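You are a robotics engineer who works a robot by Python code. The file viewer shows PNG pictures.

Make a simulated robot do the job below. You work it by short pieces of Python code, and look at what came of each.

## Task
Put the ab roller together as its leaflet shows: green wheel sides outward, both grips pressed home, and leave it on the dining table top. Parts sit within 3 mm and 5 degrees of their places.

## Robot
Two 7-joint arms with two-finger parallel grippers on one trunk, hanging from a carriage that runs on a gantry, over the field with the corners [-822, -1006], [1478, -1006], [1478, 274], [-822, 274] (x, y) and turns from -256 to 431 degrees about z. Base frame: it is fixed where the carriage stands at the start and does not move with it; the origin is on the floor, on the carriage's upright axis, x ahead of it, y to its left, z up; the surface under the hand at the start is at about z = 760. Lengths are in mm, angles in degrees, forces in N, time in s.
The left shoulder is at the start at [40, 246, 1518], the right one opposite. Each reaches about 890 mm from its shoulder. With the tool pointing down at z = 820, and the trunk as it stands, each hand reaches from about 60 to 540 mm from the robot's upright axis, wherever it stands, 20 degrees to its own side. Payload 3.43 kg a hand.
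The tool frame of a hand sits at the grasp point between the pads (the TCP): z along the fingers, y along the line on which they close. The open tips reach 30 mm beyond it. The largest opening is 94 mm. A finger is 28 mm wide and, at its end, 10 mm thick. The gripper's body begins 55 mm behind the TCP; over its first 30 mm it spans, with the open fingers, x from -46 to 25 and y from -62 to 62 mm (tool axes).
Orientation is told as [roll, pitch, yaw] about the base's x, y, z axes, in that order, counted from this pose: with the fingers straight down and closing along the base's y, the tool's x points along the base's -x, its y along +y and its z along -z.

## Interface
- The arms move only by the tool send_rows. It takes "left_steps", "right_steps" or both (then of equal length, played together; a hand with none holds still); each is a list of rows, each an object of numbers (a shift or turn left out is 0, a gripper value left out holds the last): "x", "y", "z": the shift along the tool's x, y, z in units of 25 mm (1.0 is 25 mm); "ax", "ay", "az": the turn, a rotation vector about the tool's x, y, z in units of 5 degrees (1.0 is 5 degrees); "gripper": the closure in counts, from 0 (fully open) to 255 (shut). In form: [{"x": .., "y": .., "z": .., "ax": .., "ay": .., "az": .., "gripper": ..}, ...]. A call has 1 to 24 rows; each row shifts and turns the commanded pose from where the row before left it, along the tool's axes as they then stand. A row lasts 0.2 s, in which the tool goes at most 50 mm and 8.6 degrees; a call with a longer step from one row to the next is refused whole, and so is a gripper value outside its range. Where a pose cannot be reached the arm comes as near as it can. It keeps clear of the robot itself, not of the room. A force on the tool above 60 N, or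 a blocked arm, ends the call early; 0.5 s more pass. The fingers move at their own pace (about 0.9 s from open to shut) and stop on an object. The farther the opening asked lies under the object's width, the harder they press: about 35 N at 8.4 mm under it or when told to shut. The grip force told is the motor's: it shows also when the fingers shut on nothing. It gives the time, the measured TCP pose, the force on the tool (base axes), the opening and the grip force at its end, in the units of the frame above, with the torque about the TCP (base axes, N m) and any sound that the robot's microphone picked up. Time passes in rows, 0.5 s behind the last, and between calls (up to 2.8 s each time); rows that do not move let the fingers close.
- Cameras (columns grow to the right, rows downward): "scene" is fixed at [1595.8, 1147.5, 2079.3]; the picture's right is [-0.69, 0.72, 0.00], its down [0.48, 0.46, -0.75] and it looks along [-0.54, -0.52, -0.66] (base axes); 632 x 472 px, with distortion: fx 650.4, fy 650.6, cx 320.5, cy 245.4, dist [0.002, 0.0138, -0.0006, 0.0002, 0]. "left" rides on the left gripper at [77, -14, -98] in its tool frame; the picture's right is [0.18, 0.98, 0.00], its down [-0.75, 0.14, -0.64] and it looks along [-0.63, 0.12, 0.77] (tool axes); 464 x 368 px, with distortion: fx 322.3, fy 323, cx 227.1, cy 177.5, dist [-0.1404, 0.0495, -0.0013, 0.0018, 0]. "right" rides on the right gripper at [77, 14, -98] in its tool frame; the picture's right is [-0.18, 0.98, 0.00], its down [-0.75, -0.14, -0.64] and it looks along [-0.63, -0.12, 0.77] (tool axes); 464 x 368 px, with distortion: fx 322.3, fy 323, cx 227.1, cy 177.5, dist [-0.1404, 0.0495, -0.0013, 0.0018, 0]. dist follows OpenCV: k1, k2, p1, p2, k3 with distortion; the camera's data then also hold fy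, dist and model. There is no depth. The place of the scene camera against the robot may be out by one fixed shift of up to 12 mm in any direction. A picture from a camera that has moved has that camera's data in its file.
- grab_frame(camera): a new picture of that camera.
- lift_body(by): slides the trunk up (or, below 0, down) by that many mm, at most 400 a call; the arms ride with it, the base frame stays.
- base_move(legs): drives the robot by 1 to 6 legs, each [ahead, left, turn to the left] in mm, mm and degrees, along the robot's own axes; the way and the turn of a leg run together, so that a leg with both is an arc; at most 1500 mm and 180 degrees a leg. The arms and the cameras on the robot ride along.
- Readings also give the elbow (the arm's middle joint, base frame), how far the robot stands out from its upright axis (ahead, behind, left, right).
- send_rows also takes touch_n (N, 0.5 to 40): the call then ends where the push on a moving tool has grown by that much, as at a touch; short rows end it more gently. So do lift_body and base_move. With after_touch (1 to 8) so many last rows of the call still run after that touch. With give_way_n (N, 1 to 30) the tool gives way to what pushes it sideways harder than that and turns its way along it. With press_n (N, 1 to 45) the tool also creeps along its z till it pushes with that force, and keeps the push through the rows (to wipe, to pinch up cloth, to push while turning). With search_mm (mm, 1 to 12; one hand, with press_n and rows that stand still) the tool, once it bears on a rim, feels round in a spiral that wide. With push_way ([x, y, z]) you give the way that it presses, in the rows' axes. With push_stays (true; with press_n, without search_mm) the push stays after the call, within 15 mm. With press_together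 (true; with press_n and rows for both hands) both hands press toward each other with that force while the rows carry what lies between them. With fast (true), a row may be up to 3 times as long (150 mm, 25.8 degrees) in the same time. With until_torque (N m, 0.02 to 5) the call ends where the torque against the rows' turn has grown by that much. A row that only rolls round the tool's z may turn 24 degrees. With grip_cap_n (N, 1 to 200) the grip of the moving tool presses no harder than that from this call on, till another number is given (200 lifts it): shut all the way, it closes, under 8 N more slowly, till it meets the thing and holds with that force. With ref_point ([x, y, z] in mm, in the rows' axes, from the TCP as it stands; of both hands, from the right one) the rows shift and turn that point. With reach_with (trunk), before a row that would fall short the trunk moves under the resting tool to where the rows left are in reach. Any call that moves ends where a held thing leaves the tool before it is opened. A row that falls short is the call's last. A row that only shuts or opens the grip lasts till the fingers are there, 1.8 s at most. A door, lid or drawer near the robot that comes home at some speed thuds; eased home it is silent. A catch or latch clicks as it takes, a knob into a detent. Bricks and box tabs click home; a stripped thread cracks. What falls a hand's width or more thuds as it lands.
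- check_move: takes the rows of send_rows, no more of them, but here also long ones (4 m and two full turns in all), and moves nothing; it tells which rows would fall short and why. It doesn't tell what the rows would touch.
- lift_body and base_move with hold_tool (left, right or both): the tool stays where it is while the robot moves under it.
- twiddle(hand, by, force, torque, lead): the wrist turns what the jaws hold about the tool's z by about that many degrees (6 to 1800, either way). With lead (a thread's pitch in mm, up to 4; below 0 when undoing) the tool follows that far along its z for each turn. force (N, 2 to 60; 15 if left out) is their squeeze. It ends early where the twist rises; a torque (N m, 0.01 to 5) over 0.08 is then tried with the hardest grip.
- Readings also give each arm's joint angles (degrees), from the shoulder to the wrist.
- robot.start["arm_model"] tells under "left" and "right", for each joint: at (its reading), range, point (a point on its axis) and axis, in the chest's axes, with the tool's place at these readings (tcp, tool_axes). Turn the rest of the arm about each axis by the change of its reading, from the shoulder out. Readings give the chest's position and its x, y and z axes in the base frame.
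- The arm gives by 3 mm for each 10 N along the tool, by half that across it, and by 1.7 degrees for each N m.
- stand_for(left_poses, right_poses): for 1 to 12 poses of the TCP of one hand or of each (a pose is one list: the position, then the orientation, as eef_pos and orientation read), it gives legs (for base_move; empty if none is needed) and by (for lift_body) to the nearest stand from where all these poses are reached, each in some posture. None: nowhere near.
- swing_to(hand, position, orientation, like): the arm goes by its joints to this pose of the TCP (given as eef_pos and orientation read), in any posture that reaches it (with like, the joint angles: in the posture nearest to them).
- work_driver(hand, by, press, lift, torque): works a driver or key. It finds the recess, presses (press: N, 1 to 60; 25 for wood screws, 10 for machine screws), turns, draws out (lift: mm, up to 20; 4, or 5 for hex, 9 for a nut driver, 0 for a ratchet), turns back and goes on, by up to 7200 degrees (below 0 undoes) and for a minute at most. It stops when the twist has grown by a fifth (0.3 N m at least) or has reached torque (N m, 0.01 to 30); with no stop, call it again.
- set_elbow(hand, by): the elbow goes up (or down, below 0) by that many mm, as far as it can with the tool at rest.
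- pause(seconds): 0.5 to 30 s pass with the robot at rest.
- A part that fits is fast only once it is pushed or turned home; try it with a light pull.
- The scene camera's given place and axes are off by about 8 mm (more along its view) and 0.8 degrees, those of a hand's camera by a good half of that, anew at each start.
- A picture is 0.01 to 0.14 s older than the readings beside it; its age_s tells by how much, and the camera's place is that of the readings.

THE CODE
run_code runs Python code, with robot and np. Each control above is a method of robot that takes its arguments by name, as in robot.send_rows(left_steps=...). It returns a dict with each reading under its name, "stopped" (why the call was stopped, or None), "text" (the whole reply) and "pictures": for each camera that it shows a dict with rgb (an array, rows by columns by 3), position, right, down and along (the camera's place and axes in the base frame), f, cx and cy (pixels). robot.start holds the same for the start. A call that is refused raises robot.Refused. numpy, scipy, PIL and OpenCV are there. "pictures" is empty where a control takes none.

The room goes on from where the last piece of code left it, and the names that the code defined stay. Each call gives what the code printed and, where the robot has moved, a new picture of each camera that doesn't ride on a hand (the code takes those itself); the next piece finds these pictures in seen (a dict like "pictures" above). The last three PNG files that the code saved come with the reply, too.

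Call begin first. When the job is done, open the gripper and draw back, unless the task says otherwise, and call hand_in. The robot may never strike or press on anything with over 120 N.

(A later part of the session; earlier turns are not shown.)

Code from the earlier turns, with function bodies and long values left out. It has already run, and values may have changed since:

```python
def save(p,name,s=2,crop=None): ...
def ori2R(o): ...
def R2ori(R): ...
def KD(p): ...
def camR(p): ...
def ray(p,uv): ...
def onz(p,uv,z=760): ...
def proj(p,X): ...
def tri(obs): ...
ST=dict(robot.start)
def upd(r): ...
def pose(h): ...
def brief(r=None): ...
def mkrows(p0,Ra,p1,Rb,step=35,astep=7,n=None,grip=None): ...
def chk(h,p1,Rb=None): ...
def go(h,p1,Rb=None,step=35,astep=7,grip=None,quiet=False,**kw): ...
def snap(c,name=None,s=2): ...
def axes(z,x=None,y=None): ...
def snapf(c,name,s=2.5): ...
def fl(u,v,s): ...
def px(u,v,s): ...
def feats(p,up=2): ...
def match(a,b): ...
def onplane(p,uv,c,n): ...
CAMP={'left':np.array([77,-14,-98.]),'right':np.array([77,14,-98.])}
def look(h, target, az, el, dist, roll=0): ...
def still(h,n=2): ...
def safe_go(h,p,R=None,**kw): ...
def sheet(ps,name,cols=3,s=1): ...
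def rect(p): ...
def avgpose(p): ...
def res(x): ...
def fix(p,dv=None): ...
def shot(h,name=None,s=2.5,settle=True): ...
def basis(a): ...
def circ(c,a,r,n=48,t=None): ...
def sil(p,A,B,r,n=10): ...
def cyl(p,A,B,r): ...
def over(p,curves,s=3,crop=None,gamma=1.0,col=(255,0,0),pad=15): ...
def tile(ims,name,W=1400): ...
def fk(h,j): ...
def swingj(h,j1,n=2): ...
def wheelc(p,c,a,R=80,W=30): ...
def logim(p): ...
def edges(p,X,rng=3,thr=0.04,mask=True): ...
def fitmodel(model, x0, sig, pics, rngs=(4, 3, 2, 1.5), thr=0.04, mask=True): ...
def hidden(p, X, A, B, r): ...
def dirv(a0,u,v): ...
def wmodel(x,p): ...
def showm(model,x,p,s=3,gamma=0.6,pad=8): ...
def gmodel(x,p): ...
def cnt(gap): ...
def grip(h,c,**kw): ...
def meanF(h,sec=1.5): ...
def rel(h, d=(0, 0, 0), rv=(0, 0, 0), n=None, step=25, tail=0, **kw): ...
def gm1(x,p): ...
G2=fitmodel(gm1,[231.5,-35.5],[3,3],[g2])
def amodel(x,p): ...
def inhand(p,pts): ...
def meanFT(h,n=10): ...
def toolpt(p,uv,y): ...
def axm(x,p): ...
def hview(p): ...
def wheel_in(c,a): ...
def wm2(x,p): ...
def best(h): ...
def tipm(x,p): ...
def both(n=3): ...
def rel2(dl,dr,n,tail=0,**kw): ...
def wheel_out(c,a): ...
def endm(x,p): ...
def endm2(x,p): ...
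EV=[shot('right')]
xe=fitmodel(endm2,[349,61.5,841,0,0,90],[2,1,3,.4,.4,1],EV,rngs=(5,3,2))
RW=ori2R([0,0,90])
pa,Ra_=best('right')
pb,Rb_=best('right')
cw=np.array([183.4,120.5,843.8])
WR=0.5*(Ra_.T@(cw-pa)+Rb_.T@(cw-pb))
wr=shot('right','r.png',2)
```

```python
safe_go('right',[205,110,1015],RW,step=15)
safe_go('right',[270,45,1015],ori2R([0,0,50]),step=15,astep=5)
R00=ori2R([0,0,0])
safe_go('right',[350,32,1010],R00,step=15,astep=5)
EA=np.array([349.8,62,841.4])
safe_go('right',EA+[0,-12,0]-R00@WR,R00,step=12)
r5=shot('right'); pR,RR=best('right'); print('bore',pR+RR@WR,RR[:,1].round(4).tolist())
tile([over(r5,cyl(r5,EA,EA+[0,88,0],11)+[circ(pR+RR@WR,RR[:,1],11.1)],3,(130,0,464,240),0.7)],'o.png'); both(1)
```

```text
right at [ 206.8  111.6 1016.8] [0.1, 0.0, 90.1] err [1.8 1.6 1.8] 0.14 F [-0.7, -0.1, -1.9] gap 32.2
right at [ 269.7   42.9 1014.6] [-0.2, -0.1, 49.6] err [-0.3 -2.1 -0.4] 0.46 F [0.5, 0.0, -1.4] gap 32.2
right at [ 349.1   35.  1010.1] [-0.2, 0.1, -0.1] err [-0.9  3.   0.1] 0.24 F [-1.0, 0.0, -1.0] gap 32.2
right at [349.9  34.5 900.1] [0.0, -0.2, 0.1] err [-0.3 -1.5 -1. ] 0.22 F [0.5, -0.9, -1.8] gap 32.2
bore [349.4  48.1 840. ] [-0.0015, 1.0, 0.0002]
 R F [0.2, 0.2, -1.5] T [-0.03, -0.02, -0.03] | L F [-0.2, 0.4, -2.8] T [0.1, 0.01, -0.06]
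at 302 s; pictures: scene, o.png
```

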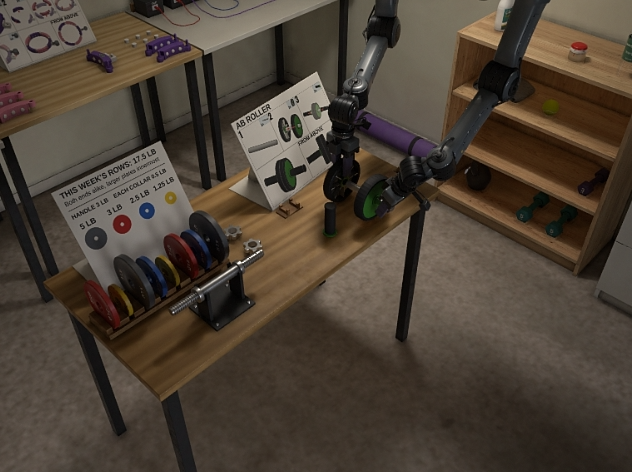

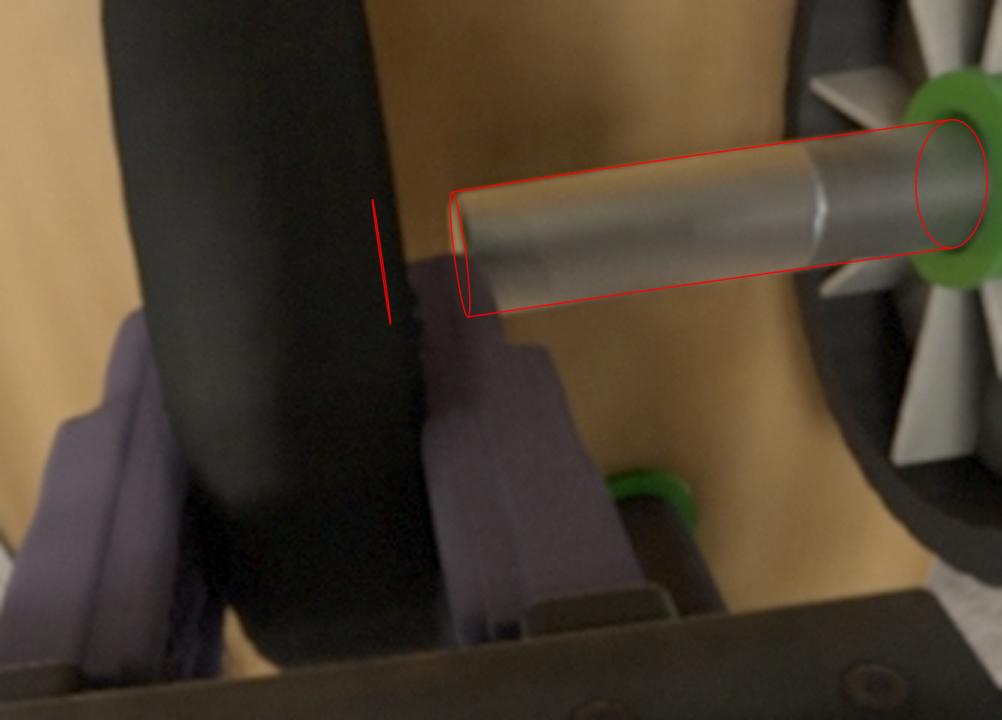

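```python
rel('right',[0.4,8,1.2],n=4)
r=rel('right',[0,14,0],n=14,touch_n=3); A=both(3)
pR,RR=best('right'); print('bore',pR+RR@WR)
r5=shot('right'); tile([over(r5,[],2.5,(130,0,464,240),0.7)],'o.png')
```

```text
right at [350.8, 44.6, 900.4] [0.0, -0.2, 0.1] F [0.1, 1.0, -2.1] T [-0.01, 0.0, 0.02] gap 32.2 stop: None
right at [351.8, 50.9, 901.6] [0.0, -0.3, 0.1] F [1.0, 0.6, -2.4] T [-0.03, 0.0, 0.02] gap 32.2 stop: stopped in row 12 (right hand): the force on the tool changed by as much as was asked; the commanded pose now lies on the row's line, as far along as the tool got
 R F [0.7, -0.4, -2.2] T [-0.06, -0.04, -0.01] | L F [-0.4, 0.5, -2.1] T [0.08, -0.01, -0.08]
bore [350.8  64.8 842.4]
at 309 s; pictures: scene, o.png
```

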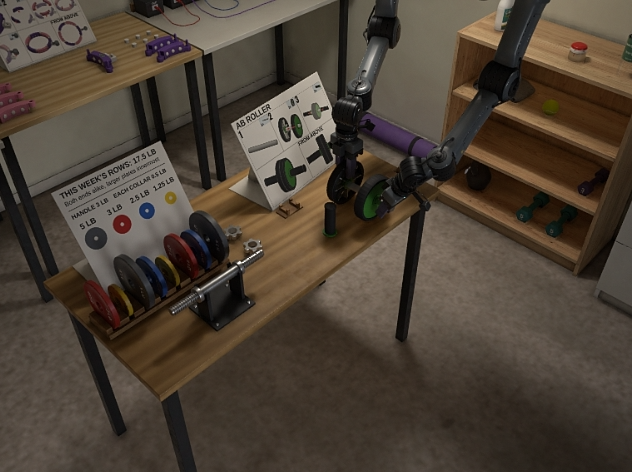

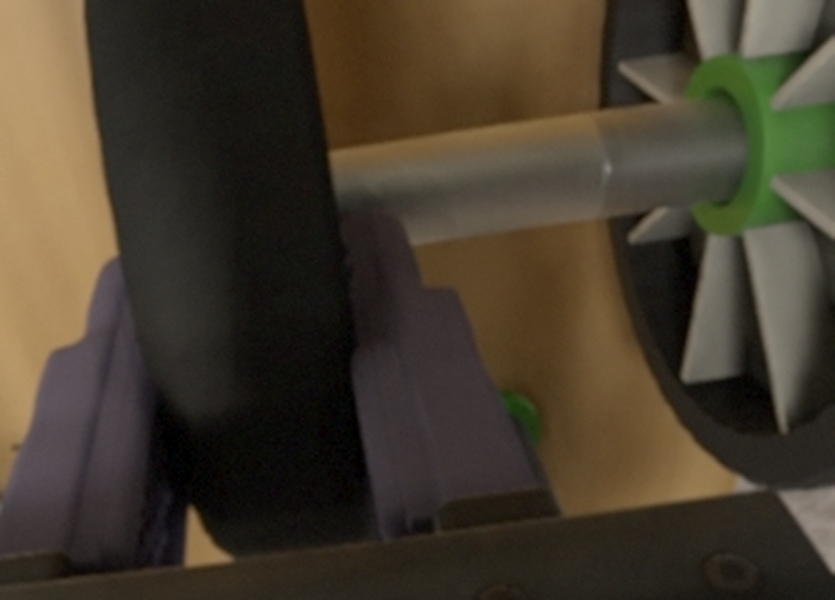

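```python
rel('right',[0.6,0,-0.8],n=2); both(2)
for k in range(4):
    r=rel('right',[0,13,0],n=7,touch_n=4); A=both(2)
    if r['stopped']: break
    d=np.clip((A[:3]-[0,0,-1.45])*0.6,-1,1); d[1]=0
    if np.linalg.norm(d)>0.4: rel('right',d,n=1)
pR,RR=best('right'); print('bore',pR+RR@WR)
r5=shot('right'); tile([over(r5,[],2,None,0.7)],'o.png')
```

```text
right at [352.2, 50.9, 901.7] [0.0, -0.2, 0.1] F [0.2, -0.7, -1.6] T [-0.06, -0.03, -0.01] gap 32.2 stop: None
 R F [0.1, -0.6, -1.8] T [-0.06, -0.02, 0.0] | L F [-0.3, 0.8, -2.4] T [0.12, -0.0, -0.03]
right at [351.7, 65.4, 900.2] [0.0, -0.2, 0.2] F [-1.4, 0.0, -0.7] T [0.0, 0.01, 0.01] gap 32.2 stop: None
 R F [-0.0, -0.1, -1.5] T [0.02, -0.02, 0.02] | L F [-0.0, 0.2, -2.5] T [0.11, 0.02, 0.0]
right at [350.7, 77.1, 900.0] [0.0, -0.2, 0.1] F [0.8, -0.2, -1.3] T [0.0, -0.01, 0.01] gap 32.2 stop: None
 R F [0.3, -0.2, -1.9] T [0.0, -0.02, 0.0] | L F [-0.3, -0.1, -1.9] T [0.07, 0.03, -0.02]
right at [350.4, 90.5, 900.6] [0.0, -0.3, 0.2] F [0.5, -0.1, -2.1] T [0.0, -0.06, 0.01] gap 32.2 stop: None
 R F [0.8, 0.0, -2.3] T [-0.02, -0.05, 0.03] | L F [-0.8, 0.1, -1.8] T [0.08, 0.0, -0.12]
right at [351.4, 92.1, 900.7] [0.0, -0.2, 0.2] F [-0.4, 1.1, -1.6] T [-0.01, 0.01, -0.01] gap 32.2 stop: None
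right at [351.7, 104.3, 899.4] [0.0, -0.2, 0.1] F [0.7, 0.0, -2.2] T [-0.01, -0.02, -0.01] gap 32.2 stop: None
 R F [-0.0, -0.2, -1.9] T [0.0, 0.0, 0.0] | L F [-0.1, -0.1, -2.3] T [0.12, -0.0, 0.04]
bore [351.9 118.4 840.2]
at 323 s; pictures: scene, o.png
```

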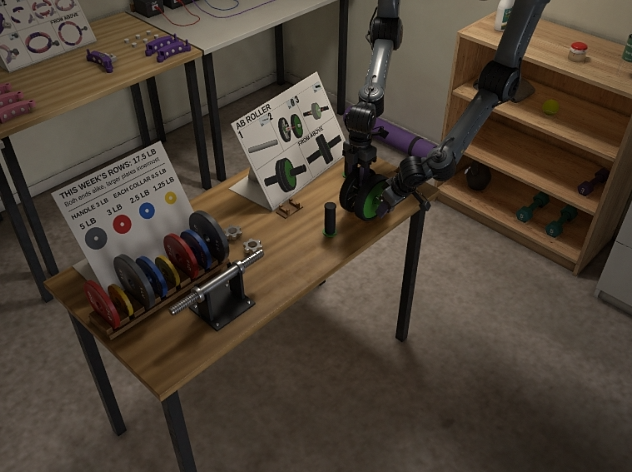

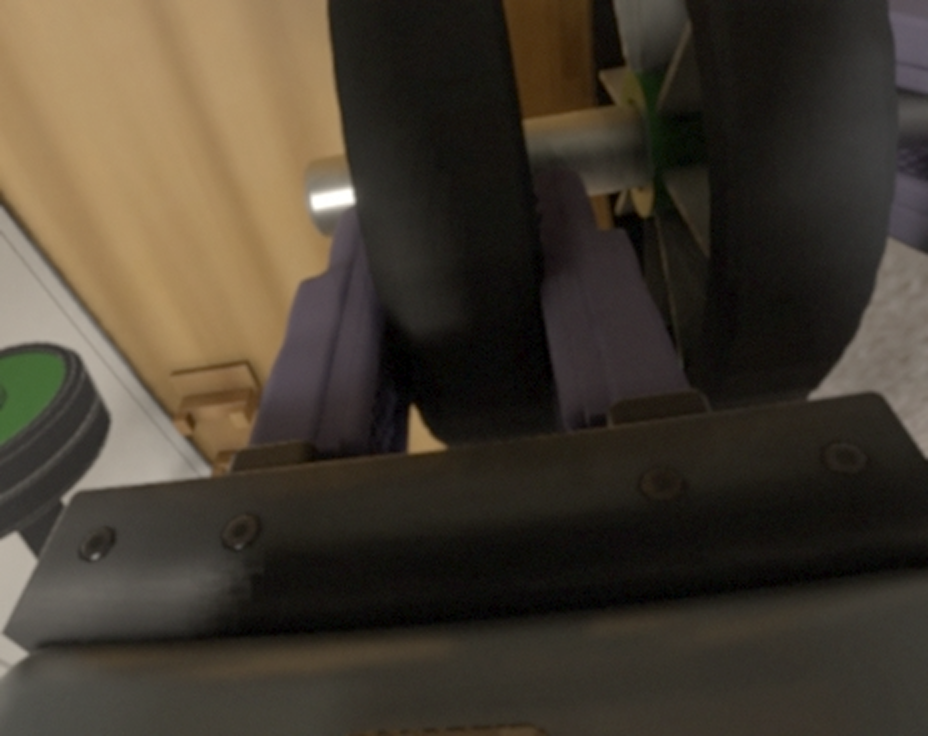

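```python
rel2([0,0,-3],[0,0,-3],3); both(2)
for i in range(5):
    rel2([0,0,-0.8],[0,0,-0.8],2); A=both(2)
    if A[2]+A[8]>-3.0: break
pR,RR=best('right'); print('bore',pR+RR@WR); brief()
```

```text
L [349.6, 218.5, 829.7] R [350.6, 104.8, 897.9] gaps 25.1 32.2 stop: None
 R F [0.2, 0.0, -1.9] T [0.0, -0.0, -0.01] | L F [-0.3, -0.1, -2.3] T [0.12, -0.02, -0.02]
L [349.9, 218.9, 829.8] R [352.6, 105.6, 896.7] gaps 25.1 32.2 stop: None
 R F [-0.2, 0.2, -1.2] T [0.03, 0.02, 0.01] | L F [0.1, -0.2, -2.4] T [0.2, 0.02, -0.02]
L [351.1, 219.3, 829.2] R [352.5, 105.6, 896.2] gaps 25.1 32.2 stop: None
 R F [0.0, -0.3, -1.8] T [0.0, 0.0, 0.0] | L F [-0.2, -0.2, -1.3] T [0.04, 0.02, -0.0]
L [350.9, 219.1, 829.1] R [351.7, 104.4, 894.8] gaps 25.1 32.2 stop: None
 R F [-0.0, -0.1, -0.2] T [0.02, 0.01, 0.02] | L F [0.3, -0.3, -1.4] T [0.06, 0.02, 0.02]
bore [351.  118.5 835.2]
t=330.9 stopped=None
 left: p=[351.0, 219.1, 829.2] o=[-0.1, -25.4, -90.0] F=[0.1, -0.5, -1.1] T=[0.04, 0.01, 0.03] gap=25.1 gf=33.3 j=[12.4, -1.7, 1.0, 48.0, -41.9, -53.0, -55.1]
 right: p=[351.6, 104.5, 894.8] o=[0.0, -0.2, 0.1] F=[-0.1, -0.9, 0.5] T=[0.02, -0.01, 0.03] gap=32.2 gf=34.5 j=[9.8, -8.5, -29.7, 64.7, 11.2, -77.0, 19.6]
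at 331 s; pictures: scene
```

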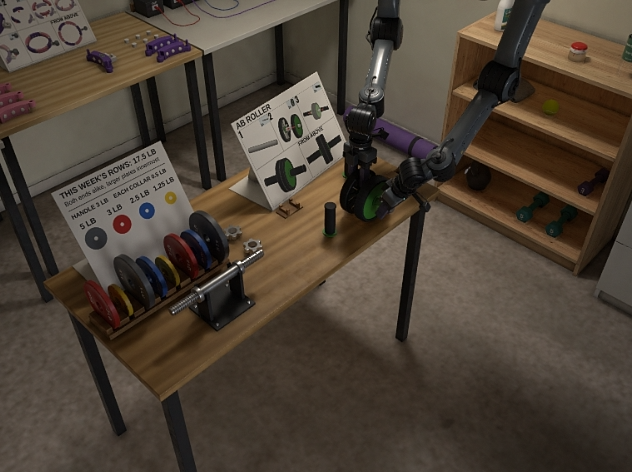

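```python
grip('right',cnt(40)); both(1)
rel('right',[0,0,65],step=8)
safe_go('right',[350,55,975],ori2R([0,-5,15]),step=15)
RP_=ori2R([0,-35,90])
safe_go('right',[351,35,930],RP_,step=15,astep=6,grip=cnt(44))
r6=shot('right')
safe_go('right',[351,50,850],RP_,step=10)
r7=shot('right')
a=np.array([0,-1.,0])
tile([over(p,cyl(p,[351,62,835],[351,88,835],11)+wheel_out(np.array([351,118.5,835.3]),a)[:4],2,None,0.7) for p in(r6,r7)],'o.png',1900); both(1); brief()
```

```text
right gap 40.2 gf 0.0 F [1.1, -1.0, 0.3] None
 R F [-0.2, -0.1, -0.2] T [0.01, -0.01, 0.03] | L F [-0.2, -0.2, -1.5] T [0.03, 0.0, -0.03]
right at [352.5, 104.9, 960.2] [0.1, -0.2, 0.1] F [0.2, 0.3, -0.3] T [-0.02, -0.02, 0.0] gap 40.2 stop: None
right at [349.6  54.  975.1] [0.2, -4.9, 15.1] err [-0.4 -1.   0.1] 0.25 F [0.1, -0.6, 0.0] gap 40.2
right at [350.7  36.8 930. ] [0.1, -35.0, 90.1] err [-0.3  1.8  0. ] 0.18 F [0.2, 0.1, 0.3] gap 44.3
right at [351.6  49.3 850. ] [0.1, -34.9, 90.1] err [ 0.6 -0.7  0. ] 0.2 F [0.4, 0.2, 0.7] gap 44.3
 R F [-0.2, -0.1, -0.3] T [0.0, 0.02, 0.03] | L F [0.3, 0.3, -1.6] T [0.1, -0.03, -0.02]
t=343.6 stopped=None
 left: p=[351.0, 219.2, 829.2] o=[-0.1, -25.6, -90.0] F=[-0.4, 0.8, -0.6] T=[0.1, -0.03, -0.02] gap=25.1 gf=32.4 j=[12.3, -1.7, 1.0, 48.1, -41.9, -53.1, -55.0]
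 right: p=[351.3, 49.3, 850.0] o=[0.1, -34.9, 90.1] F=[-0.1, 0.5, 0.1] T=[0.0, 0.02, 0.03] gap=44.3 gf=0.0 j=[14.0, -2.6, 5.1, 45.5, -52.2, -49.4, -50.7]
at 344 s; pictures: scene, o.png
```

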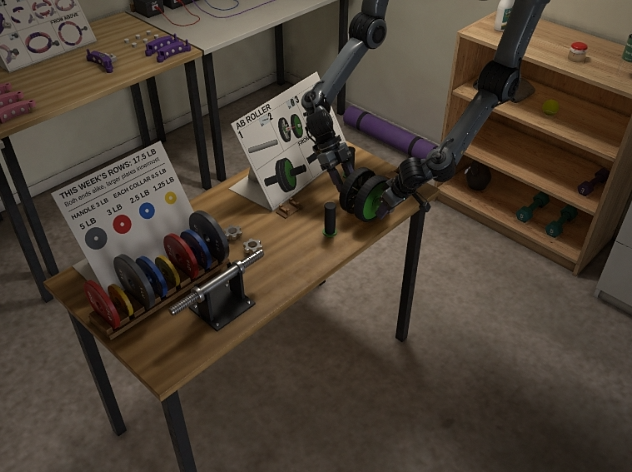

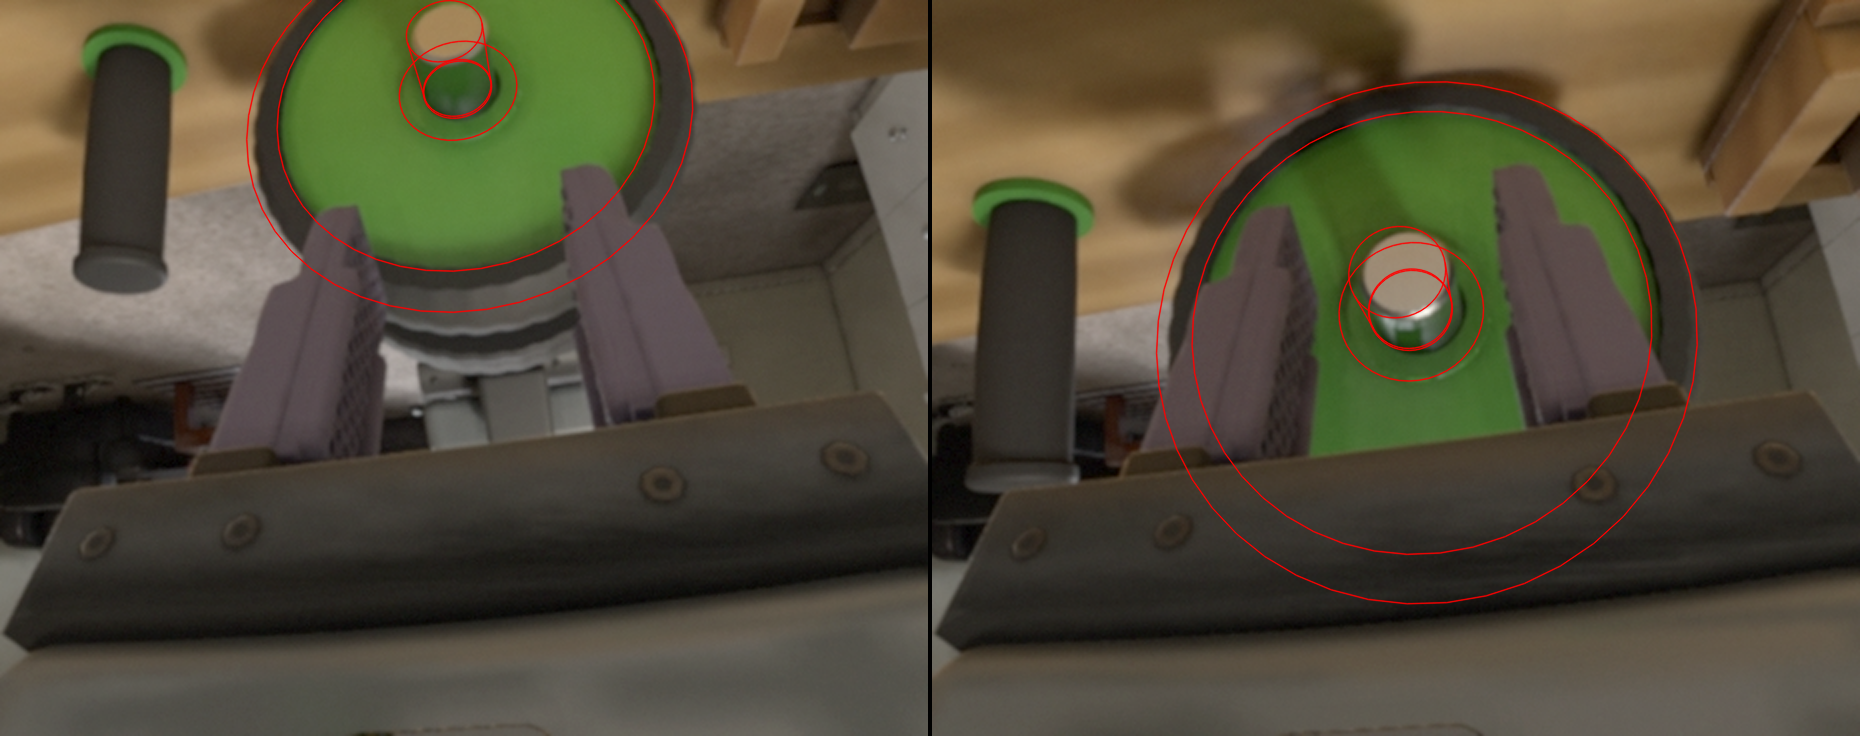

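```python
LCN=np.array([[546,-73,765],[130,-135,765],[100,-299,1030],[520,-240,1030.]])
LP_=np.array([(1-v)*((1-u)*LCN[0]+u*LCN[1])+v*((1-u)*LCN[3]+u*LCN[2]) for u in np.linspace(0,1,40) for v in np.linspace(0,1,30)])
def clear(h='right',j=None):
    j=ST[h+'_joint angles'] if j is None else j
    p,R,Pj=fk(h,j); A=np.array(ST['chest axes']).T; C=np.array(ST['chest position']); Pj=Pj@A.T+C; p=A@p+C; R=A@R
    def seg(a,b): return min(np.linalg.norm(LP_-(a+(b-a)*t),axis=1).min() for t in np.linspace(0,1,12))
    print('leaflet dist: upper %.0f fore %.0f wrist %.0f hand %.0f cam %.0f'%(seg(Pj[1],Pj[3]),seg(Pj[3],Pj[4]),seg(Pj[4],Pj[5]),seg(Pj[5],p),np.linalg.norm(LP_-(p+R@CAMP[h]),axis=1).min()),'elbow',Pj[3])
clear()
rel('right',[0,9,0],n=3,touch_n=2); both(1)
for k in range(3):
    r=rel('right',[0,11,0],n=6,touch_n=8); both(1)
    if r['stopped']: break
r7=shot('right','r.png',2); save(snap('scene'),'sc.png',6,(290,120,430,240))
```

```text
leaflet dist: upper 250 fore 125 wrist 125 hand 159 cam 90 elbow [  79.  -114.7 1197.6]
right at [351.7, 58.2, 850.9] [0.0, -34.7, 90.0] F [-0.3, -0.8, -0.5] T [0.0, 0.0, 0.0] gap 44.3 stop: None
 R F [0.0, 0.1, 0.2] T [0.03, 0.04, 0.0] | L F [-0.1, -0.2, -1.4] T [0.08, 0.0, 0.03]
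right at [349.7, 70.4, 848.7] [0.0, -34.7, 89.9] F [0.6, -1.2, 0.1] T [-0.03, -0.01, 0.01] gap 44.3 stop: None
 R F [0.2, -0.4, 0.0] T [0.01, 0.01, -0.01] | L F [0.0, 0.3, -0.4] T [-0.03, -0.01, -0.03]
right at [351.5, 80.7, 849.1] [0.0, -34.7, 90.0] F [-0.5, -0.8, 0.8] T [0.04, -0.01, 0.0] gap 44.3 stop: None
 R F [-0.0, -0.6, 0.1] T [-0.01, 0.0, -0.04] | L F [-0.3, 0.5, -0.4] T [-0.01, 0.01, -0.01]
right at [352.5, 91.9, 850.6] [0.0, -34.7, 90.0] F [0.0, -0.3, 0.0] T [0.02, -0.01, 0.03] gap 44.3 stop: None
 R F [0.2, -0.7, -0.3] T [0.02, -0.01, 0.01] | L F [0.0, 0.1, -0.7] T [0.01, 0.0, 0.02]
at 352 s; pictures: scene, r.png, sc.png
```

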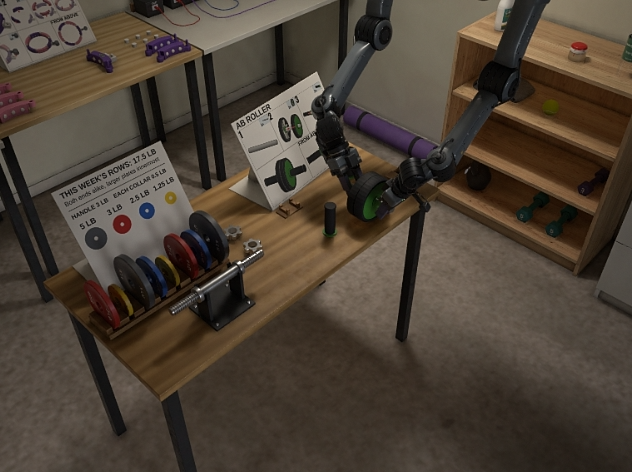

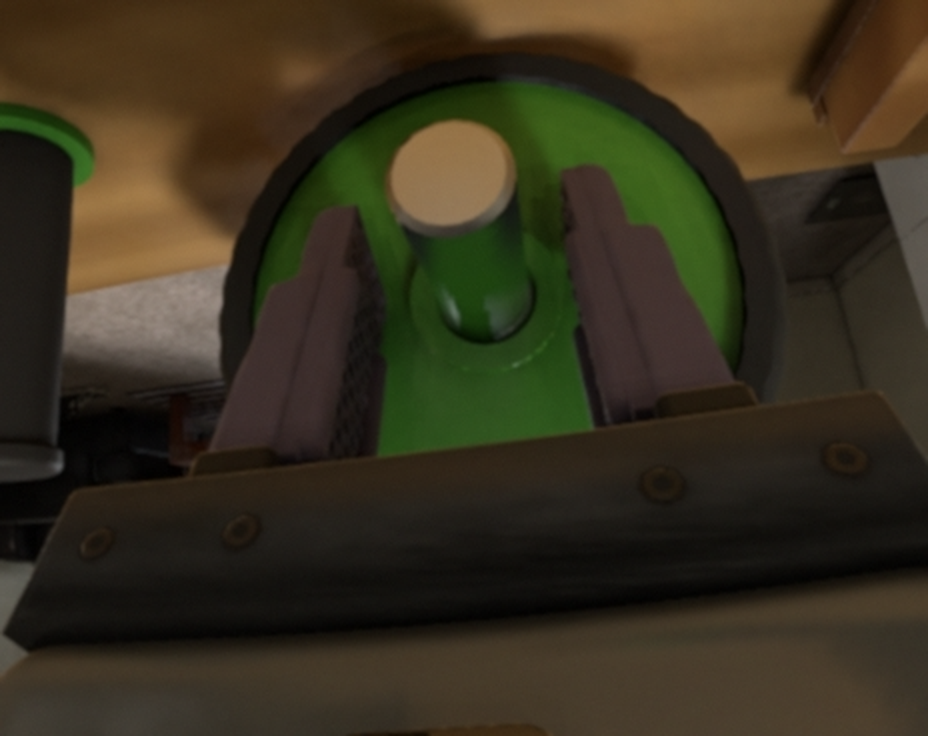

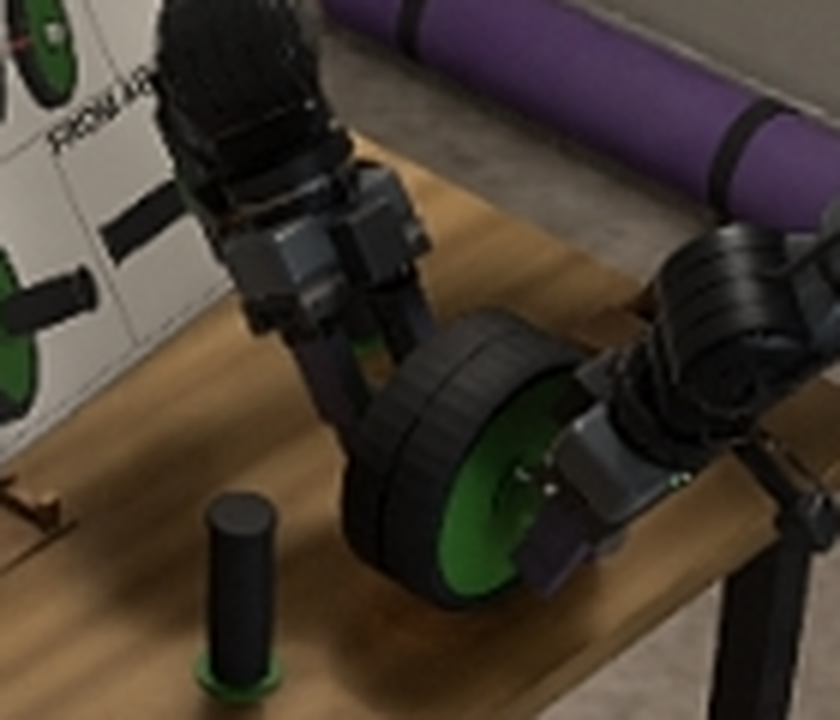

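```python
r=rel('right',[0,3,0],n=4,touch_n=4); both(2)
rel('right',[0,-12,0],n=3)
EV=[shot('right')]
safe_go('right',[349,65,890],ori2R([0,-25,90]),step=12); EV.append(shot('right'))
safe_go('right',[310,50,915],ori2R([0,-15,60]),step=12); EV.append(shot('right'))
safe_go('right',[345,50,935],ori2R([0,0,10]),step=12); EV.append(shot('right'))
def endm3(x,p):
    T=x[:3];a=np.array([0,1.,0]); c=T+a*x[3]+[x[4],0,x[5]]
    return [(circ(T+a*1.0,a,11.0,40),None)]+[(X,None) for X in sil(p,T+a*8,T+a*45,11,12)]+[(circ(c,a,62.3,64),None)]
xe=fitmodel(endm3,[350.5,63,835,61,0,0],[2,1,2,3,.7,.7],EV,rngs=(5,3,2)); print(xe)
tile([over(p,[X for X,_ in endm3(xe,p)],2,'auto',0.7,pad=25) for p in EV],'o.png'); both(1)
```

```text
right at [351.3, 94.9, 850.5] [0.1, -34.7, 89.9] F [0.7, -1.4, -0.2] T [0.01, 0.01, 0.02] gap 44.3 stop: None
 R F [-0.1, -0.6, 0.1] T [-0.01, -0.0, 0.0] | L F [-0.1, -0.1, -0.9] T [0.1, -0.01, 0.02]
right at [350.6, 81.8, 850.3] [0.1, -34.7, 89.9] F [-0.3, 0.1, 0.5] T [-0.01, 0.01, 0.0] gap 44.3 stop: None
right at [348.2  65.8 889.5] [0.2, -25.5, 89.7] err [-0.8  0.8 -0.5] 0.57 F [-0.4, -0.7, -0.6] gap 44.3
right at [311.2  50.7 915.8] [-0.1, -14.9, 60.2] err [1.2 0.7 0.8] 0.22 F [-0.4, 0.3, -0.2] gap 44.3
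right at [345.3  50.2 935.8] [-0.1, -0.2, 9.8] err [0.3 0.2 0.8] 0.3 F [-0.3, -0.4, 0.5] gap 44.3
n 352 med 0.41
[349.1  63.2 835.1  60.9  -0.1  -0. ]
 R F [-0.2, 0.2, -0.2] T [0.01, -0.02, 0.04] | L F [0.0, 0.1, -1.6] T [0.08, 0.0, -0.01]
at 363 s; pictures: scene, o.png
```

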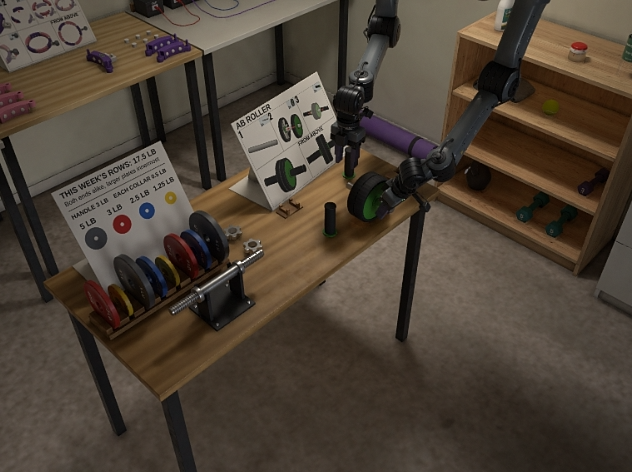

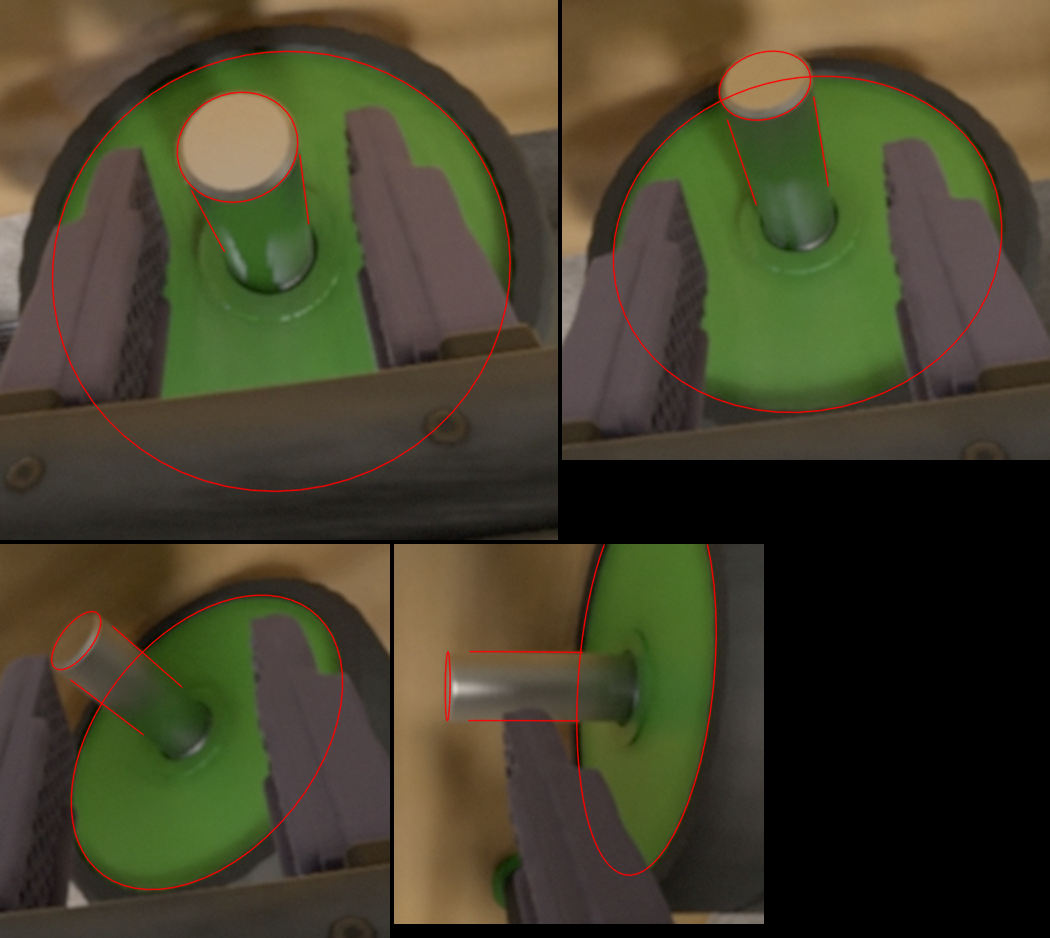

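```python
TH=52
RG=ori2R([0,-TH,0]); Pg=np.array([230.9,-35.6,826]); TG=Pg+8*RG[:,2]; print(TG)
safe_go('right',[290,-10,960],ori2R([0,-10,0]),step=20,grip=cnt(60))
print(chk('right',TG-RG[:,2]*80+[0,0,15],RG)); print(chk('right',TG,RG))
safe_go('right',[215,-35,935],ori2R([0,-35,0]),step=15,astep=5); clear(); brief()
```

```text
[237.2 -35.6 821.1]
right at [290.4 -11.3 960.1] [0.3, -9.9, -0.1] err [ 0.4 -1.3  0.1] 0.32 F [0.8, -0.3, -0.4] gap 60.4
every row is in reach
every row is in reach
right at [215.7 -36.1 936.2] [-0.4, -34.8, 0.4] err [ 0.7 -1.1  1.2] 0.42 F [-0.9, 0.3, 0.4] gap 60.4
leaflet dist: upper 327 fore 259 wrist 254 hand 160 cam 205 elbow [-158.1 -230.8 1219.2]
t=366.1 stopped=None
 left: p=[351.4, 219.1, 829.1] o=[-0.2, -25.6, -90.0] F=[0.1, 0.0, 0.1] T=[0.09, 0.03, -0.01] gap=25.1 gf=32.8 j=[12.4, -1.7, 0.9, 47.9, -41.8, -52.9, -55.1]
 right: p=[215.7, -36.1, 936.2] o=[-0.4, -34.8, 0.4] F=[-0.9, 0.3, 0.4] T=[0.01, 0.03, -0.03] gap=60.4 gf=0.1 j=[-26.8, 21.1, -38.6, 107.6, 33.9, -41.6, 12.4]
at 366 s; pictures: scene
```

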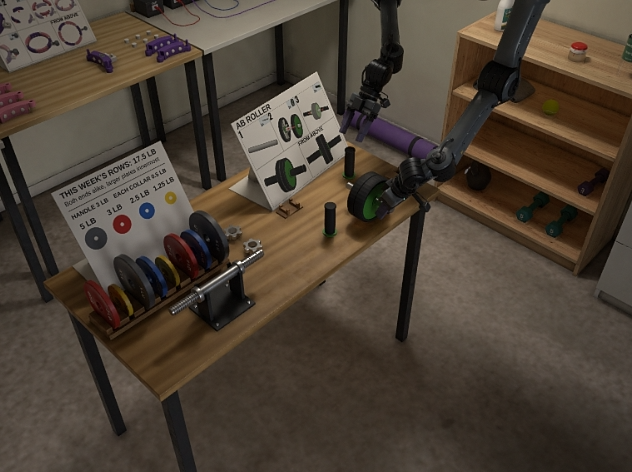

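```python
safe_go('right',TG-RG[:,2]*65,RG,step=12,astep=4)
ga=shot('right'); clear()
def gm2(x,p):
    B=np.array([x[0],x[1],760.5]);up=np.array([0,0,1.]); w=p['position']-B; w[2]=0; w/=np.linalg.norm(w)
    X=circ(B+up*0.5,up,22.1,40); out=[(X,((X-B)@w)>2)]
    return out+[(X,None) for X in sil(p,B+up*35,B+up*70,16.6,10)]
xg2=fitmodel(gm2,G2,[2,2],[ga]); print(xg2)
tile([over(ga,[X for X,_ in gm2(xg2,ga)]+[circ([*xg2,864],[0,0,1],17.7)],2,None,0.7)],'o.png'); brief()
```

```text
right at [185.1 -34.9 859. ] [0.2, -52.3, 0.0] err [-0.9  0.7 -2.1] 0.36 F [0.1, 0.7, 0.3] gap 60.4
leaflet dist: upper 334 fore 258 wrist 211 hand 125 cam 160 elbow [-162.7 -200.8 1212.3]
n 20 med 0.1
[231.7 -34.7]
t=368.3 stopped=None
 left: p=[351.0, 219.1, 828.9] o=[-0.1, -25.5, -90.0] F=[0.1, -0.7, -1.1] T=[0.09, 0.04, -0.04] gap=25.1 gf=33.6 j=[12.4, -1.7, 0.9, 47.9, -41.8, -53.0, -55.1]
 right: p=[185.2, -34.9, 859.2] o=[0.2, -52.4, 0.0] F=[0.1, -0.4, -0.3] T=[-0.01, -0.01, 0.0] gap=60.4 gf=0.1 j=[-26.7, 16.1, -42.3, 83.1, 38.4, -5.2, 20.8]
at 368 s; pictures: scene, o.png
```

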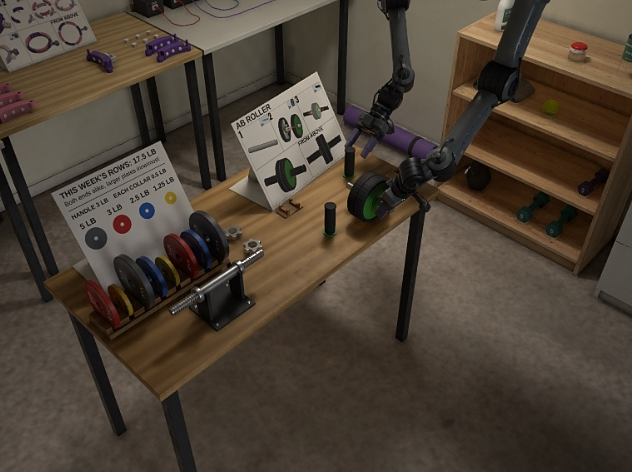

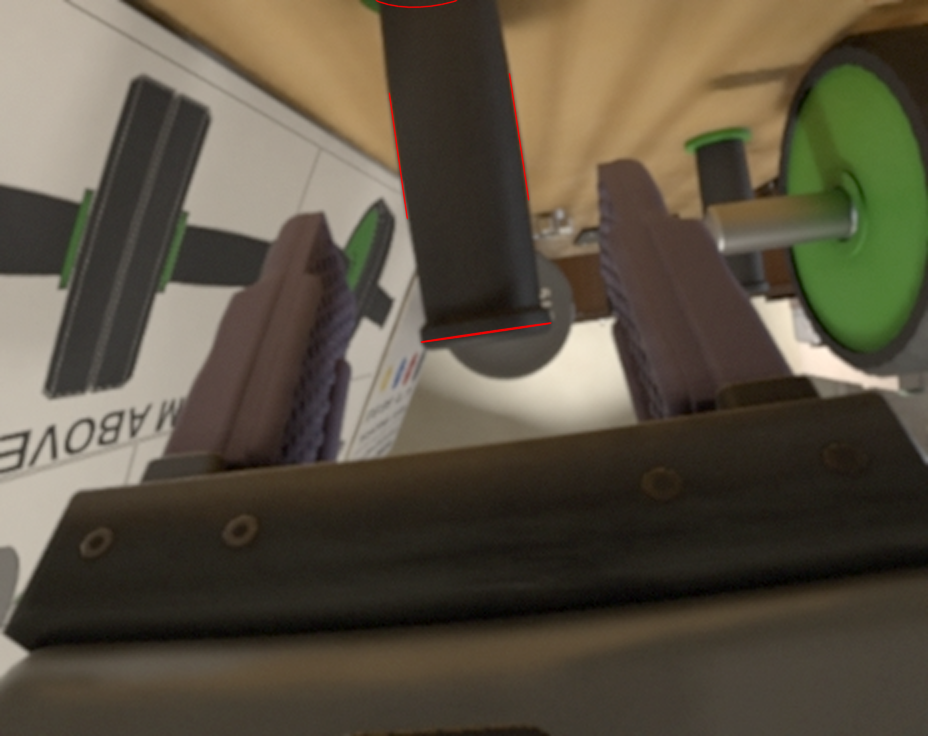

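```python
Pg=np.array([231.2,-35.3,828]); TG=Pg+8*RG[:,2]
go('right',TG-RG[:,2]*25,RG,step=8,touch_n=3)
go('right',TG,RG,step=5,touch_n=2)
gb=shot('right'); pa,Ra_=best('right'); print(fitmodel(gm2,G2,[2,2],[gb]))
grip('right',255,grip_cap_n=6); both(1)
grip('right',255,grip_cap_n=200); both(2)
gc=shot('right'); pb,Rb_=best('right')
M=np.array([231.2,-35.3,760.6])
print(Ra_.T@(M-pa),Rb_.T@(M-pb),(Ra_.T@[0,0,-1]).round(4).tolist(),(Rb_.T@[0,0,-1]).round(4).tolist())
tile([over(p,[X for X,_ in gm2([231.2,-35.3],p)],1.5,None,0.7) for p in(gb,gc)],'o.png',1500)
```

```text
right at [218.6 -35.5 840.2] [-0.3, -51.9, 0.4] err [ 0.8 -0.2  1.7] 0.27 F [-0.2, 0.0, -0.3] gap 60.4
right at [235.2 -35.3 821.7] [0.1, -51.6, -0.3] err [-2.3  0.  -1.4] 0.46 F [-0.9, -0.1, -0.3] gap 60.4
n 21 med 0.28
[230.8 -35. ]
right gap 38.8 gf 5.0 F [0.0, 0.3, 0.2] None
 R F [0.4, 0.0, 0.2] T [-0.02, 0.01, -0.01] | L F [-0.0, -0.1, -1.7] T [0.12, 0.01, -0.04]
right gap 37.6 gf 31.8 F [0.5, -0.5, 0.8] None
 R F [0.3, 0.1, 0.2] T [0.0, -0.04, 0.0] | L F [0.1, -0.2, -1.7] T [0.09, 0.0, 0.0]
[51.3  0.7 33.9] [51.6 -0.3 33.9] [0.7841, -0.0012, 0.6206] [0.7875, -0.0023, 0.6163]
at 378 s; pictures: scene, o.png
```

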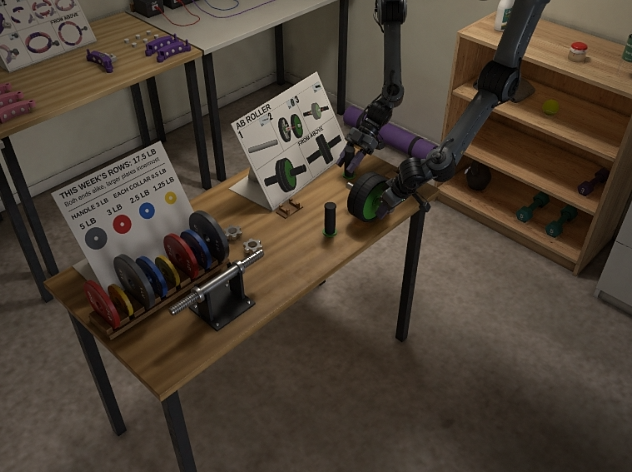

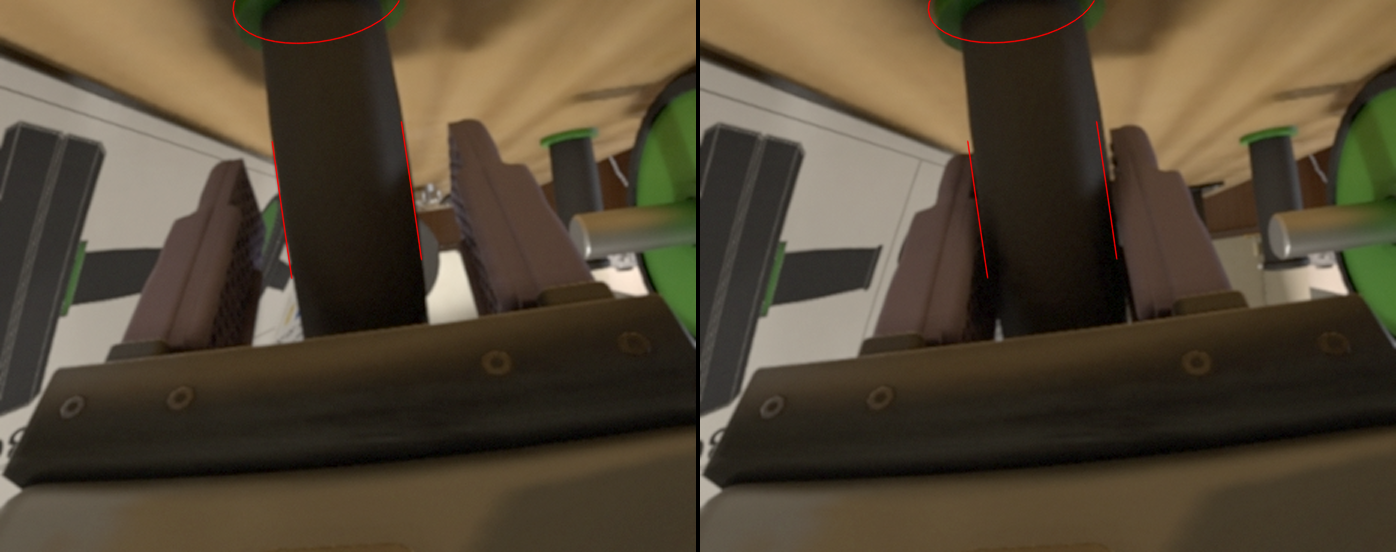

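```python
GR=np.array([51.4,0,33.9]); HR=np.array([0.786,0,0.618]); HR/=np.linalg.norm(HR)
rel('right',[0,0,20],n=4); both(1); gd=shot('right')
safe_go('right',[260,-30,930],ori2R([0,-30,0]),step=15,astep=5)
safe_go('right',[320,-10,950],ori2R([0,0,-45]),step=15,astep=6); clear()
lam=90-np.degrees(np.arctan2(HR[0],HR[2])); RI=ori2R([0,lam,-90]); print(lam,RI@HR)
safe_go('right',[349,10,925],ori2R([0,20,-90]),step=15,astep=6); clear(); brief()
ge=shot('right')
tile([over(p,[],1.5,None,0.7) for p in(gd,ge)],'o.png',1500)
```

```text
right at [238.8, -36.3, 841.6] [0.4, -51.9, -0.5] F [-0.2, -0.4, -1.2] T [0.0, 0.03, 0.04] gap 37.6 stop: None
 R F [0.2, 0.0, -0.4] T [-0.01, -0.03, -0.02] | L F [0.1, -0.0, -1.1] T [0.1, 0.0, 0.02]
right at [257.7 -29.2 930.4] [-0.1, -29.8, 0.0] err [-2.3  0.8  0.4] 0.22 F [0.0, 0.1, 0.2] gap 37.6
right at [320.   -9.3 948.1] [0.3, 0.1, -44.9] err [ 0.   0.7 -1.9] 0.33 F [0.6, -0.2, -0.2] gap 37.6
leaflet dist: upper 269 fore 265 wrist 274 hand 176 cam 287 elbow [ -12.6 -106.6 1179.9]
38.176537600966476 [-0.  1. -0.]
right at [348.6   9.3 926.4] [0.3, 19.4, -89.9] err [-0.4 -0.7  1.4] 0.66 F [0.1, -0.5, 0.1] gap 37.6
leaflet dist: upper 279 fore 176 wrist 176 hand 178 cam 271 elbow [  21.4  -81.5 1186.3]
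t=388.6 stopped=None
 left: p=[350.9, 219.0, 828.9] o=[-0.1, -25.6, -90.1] F=[1.0, 0.1, -1.5] T=[0.11, -0.02, -0.03] gap=25.1 gf=33.0 j=[12.4, -1.7, 0.9, 47.9, -41.8, -52.9, -55.1]
 right: p=[348.6, 9.3, 926.4] o=[0.3, 19.4, -89.9] F=[0.1, -0.5, 0.1] T=[0.03, 0.01, -0.03] gap=37.6 gf=31.8 j=[4.3, -8.6, 9.2, 76.6, -52.7, -77.2, 133.2]
at 389 s; pictures: scene, o.png
```

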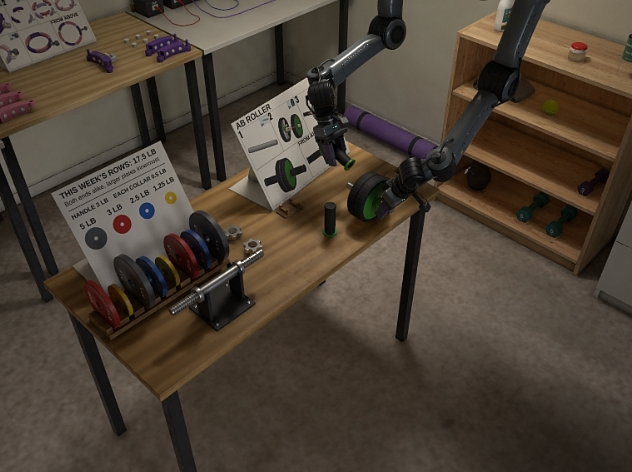

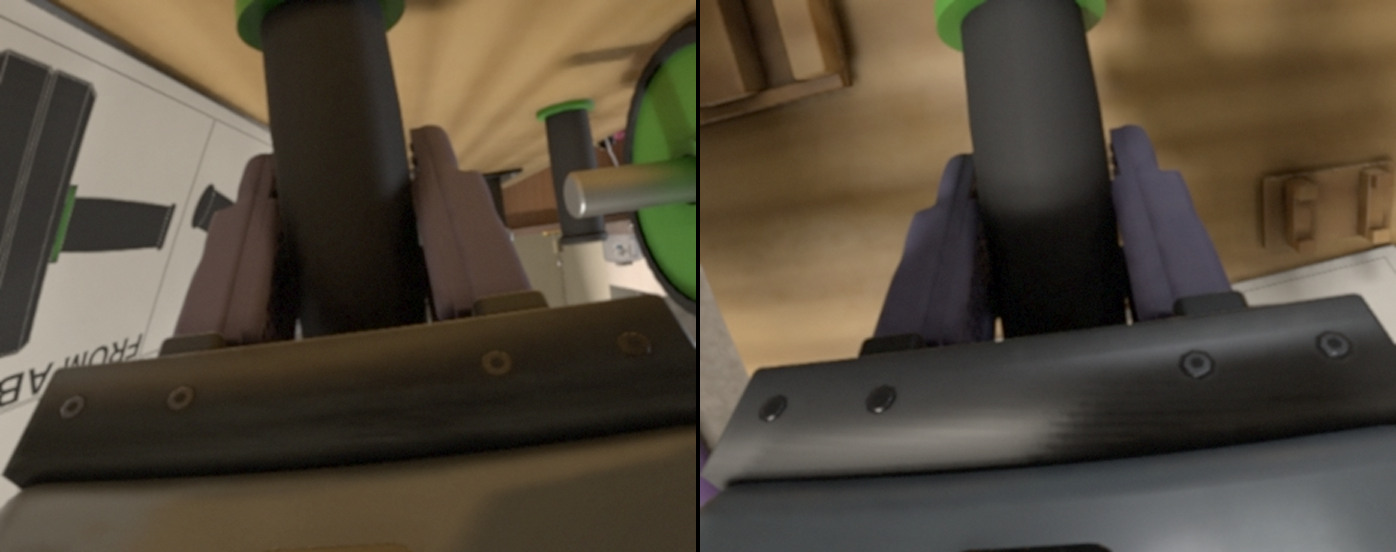

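```python
EA=np.array([350.1,63.2,835.0])
Tp=EA+[0,-7,0]-RI@GR; print(Tp)
safe_go('right',Tp+[0,0,50],ori2R([0,32,-90]),step=12,astep=4); clear()
safe_go('right',Tp+[0,0,20],RI,step=10,astep=3); clear()
safe_go('right',Tp,RI,step=7,astep=3); clear()
still('right'); pR,RR=best('right'); print('mouth',pR+RR@GR,(RR@HR).round(4).tolist()); both(2); brief()
save(snap('scene'),'sc.png',6,(270,70,430,240))
```

```text
[350.1  -5.2 829.9]
right at [349.9  -6.2 881.1] [0.1, 32.2, -89.9] err [-0.2 -1.   1.2] 0.22 F [-1.1, -0.6, -0.2] gap 37.6
leaflet dist: upper 259 fore 104 wrist 104 hand 139 cam 215 elbow [  53.1 -101.3 1191.1]
right at [349.7  -4.8 849.1] [0.3, 37.6, -90.0] err [-0.4  0.4 -0.8] 0.65 F [0.7, -0.2, -0.8] gap 37.6
leaflet dist: upper 247 fore 78 wrist 78 hand 106 cam 190 elbow [  77.3 -118.8 1197.6]
right at [351.4  -4.3 831.7] [-0.1, 38.1, -89.9] err [1.3 0.9 1.8] 0.2 F [0.9, -0.1, -1.2] gap 37.6
leaflet dist: upper 243 fore 72 wrist 72 hand 94 cam 179 elbow [  96.2 -128.5 1204.8]
mouth [350.1  56.7 836.2] [-0.0041, 1.0, -0.0017]
 R F [-0.2, 0.0, -0.3] T [-0.0, -0.0, 0.0] | L F [-0.2, 0.0, -1.7] T [0.1, 0.02, -0.01]
t=394.3 stopped=None
 left: p=[351.0, 219.1, 828.9] o=[0.0, -25.6, -90.0] F=[-0.4, 0.3, -0.8] T=[0.09, 0.01, -0.01] gap=25.1 gf=33.0 j=[12.4, -1.7, 0.9, 47.8, -41.8, -52.9, -55.1]
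 right: p=[351.2, -4.2, 831.5] o=[-0.1, 38.1, -89.9] F=[0.7, -0.1, -1.5] T=[-0.01, 0.0, 0.01] gap=37.6 gf=32.0 j=[17.6, -1.7, 21.4, 34.8, -50.9, -53.2, 111.7]
at 394 s; pictures: scene, sc.png
```

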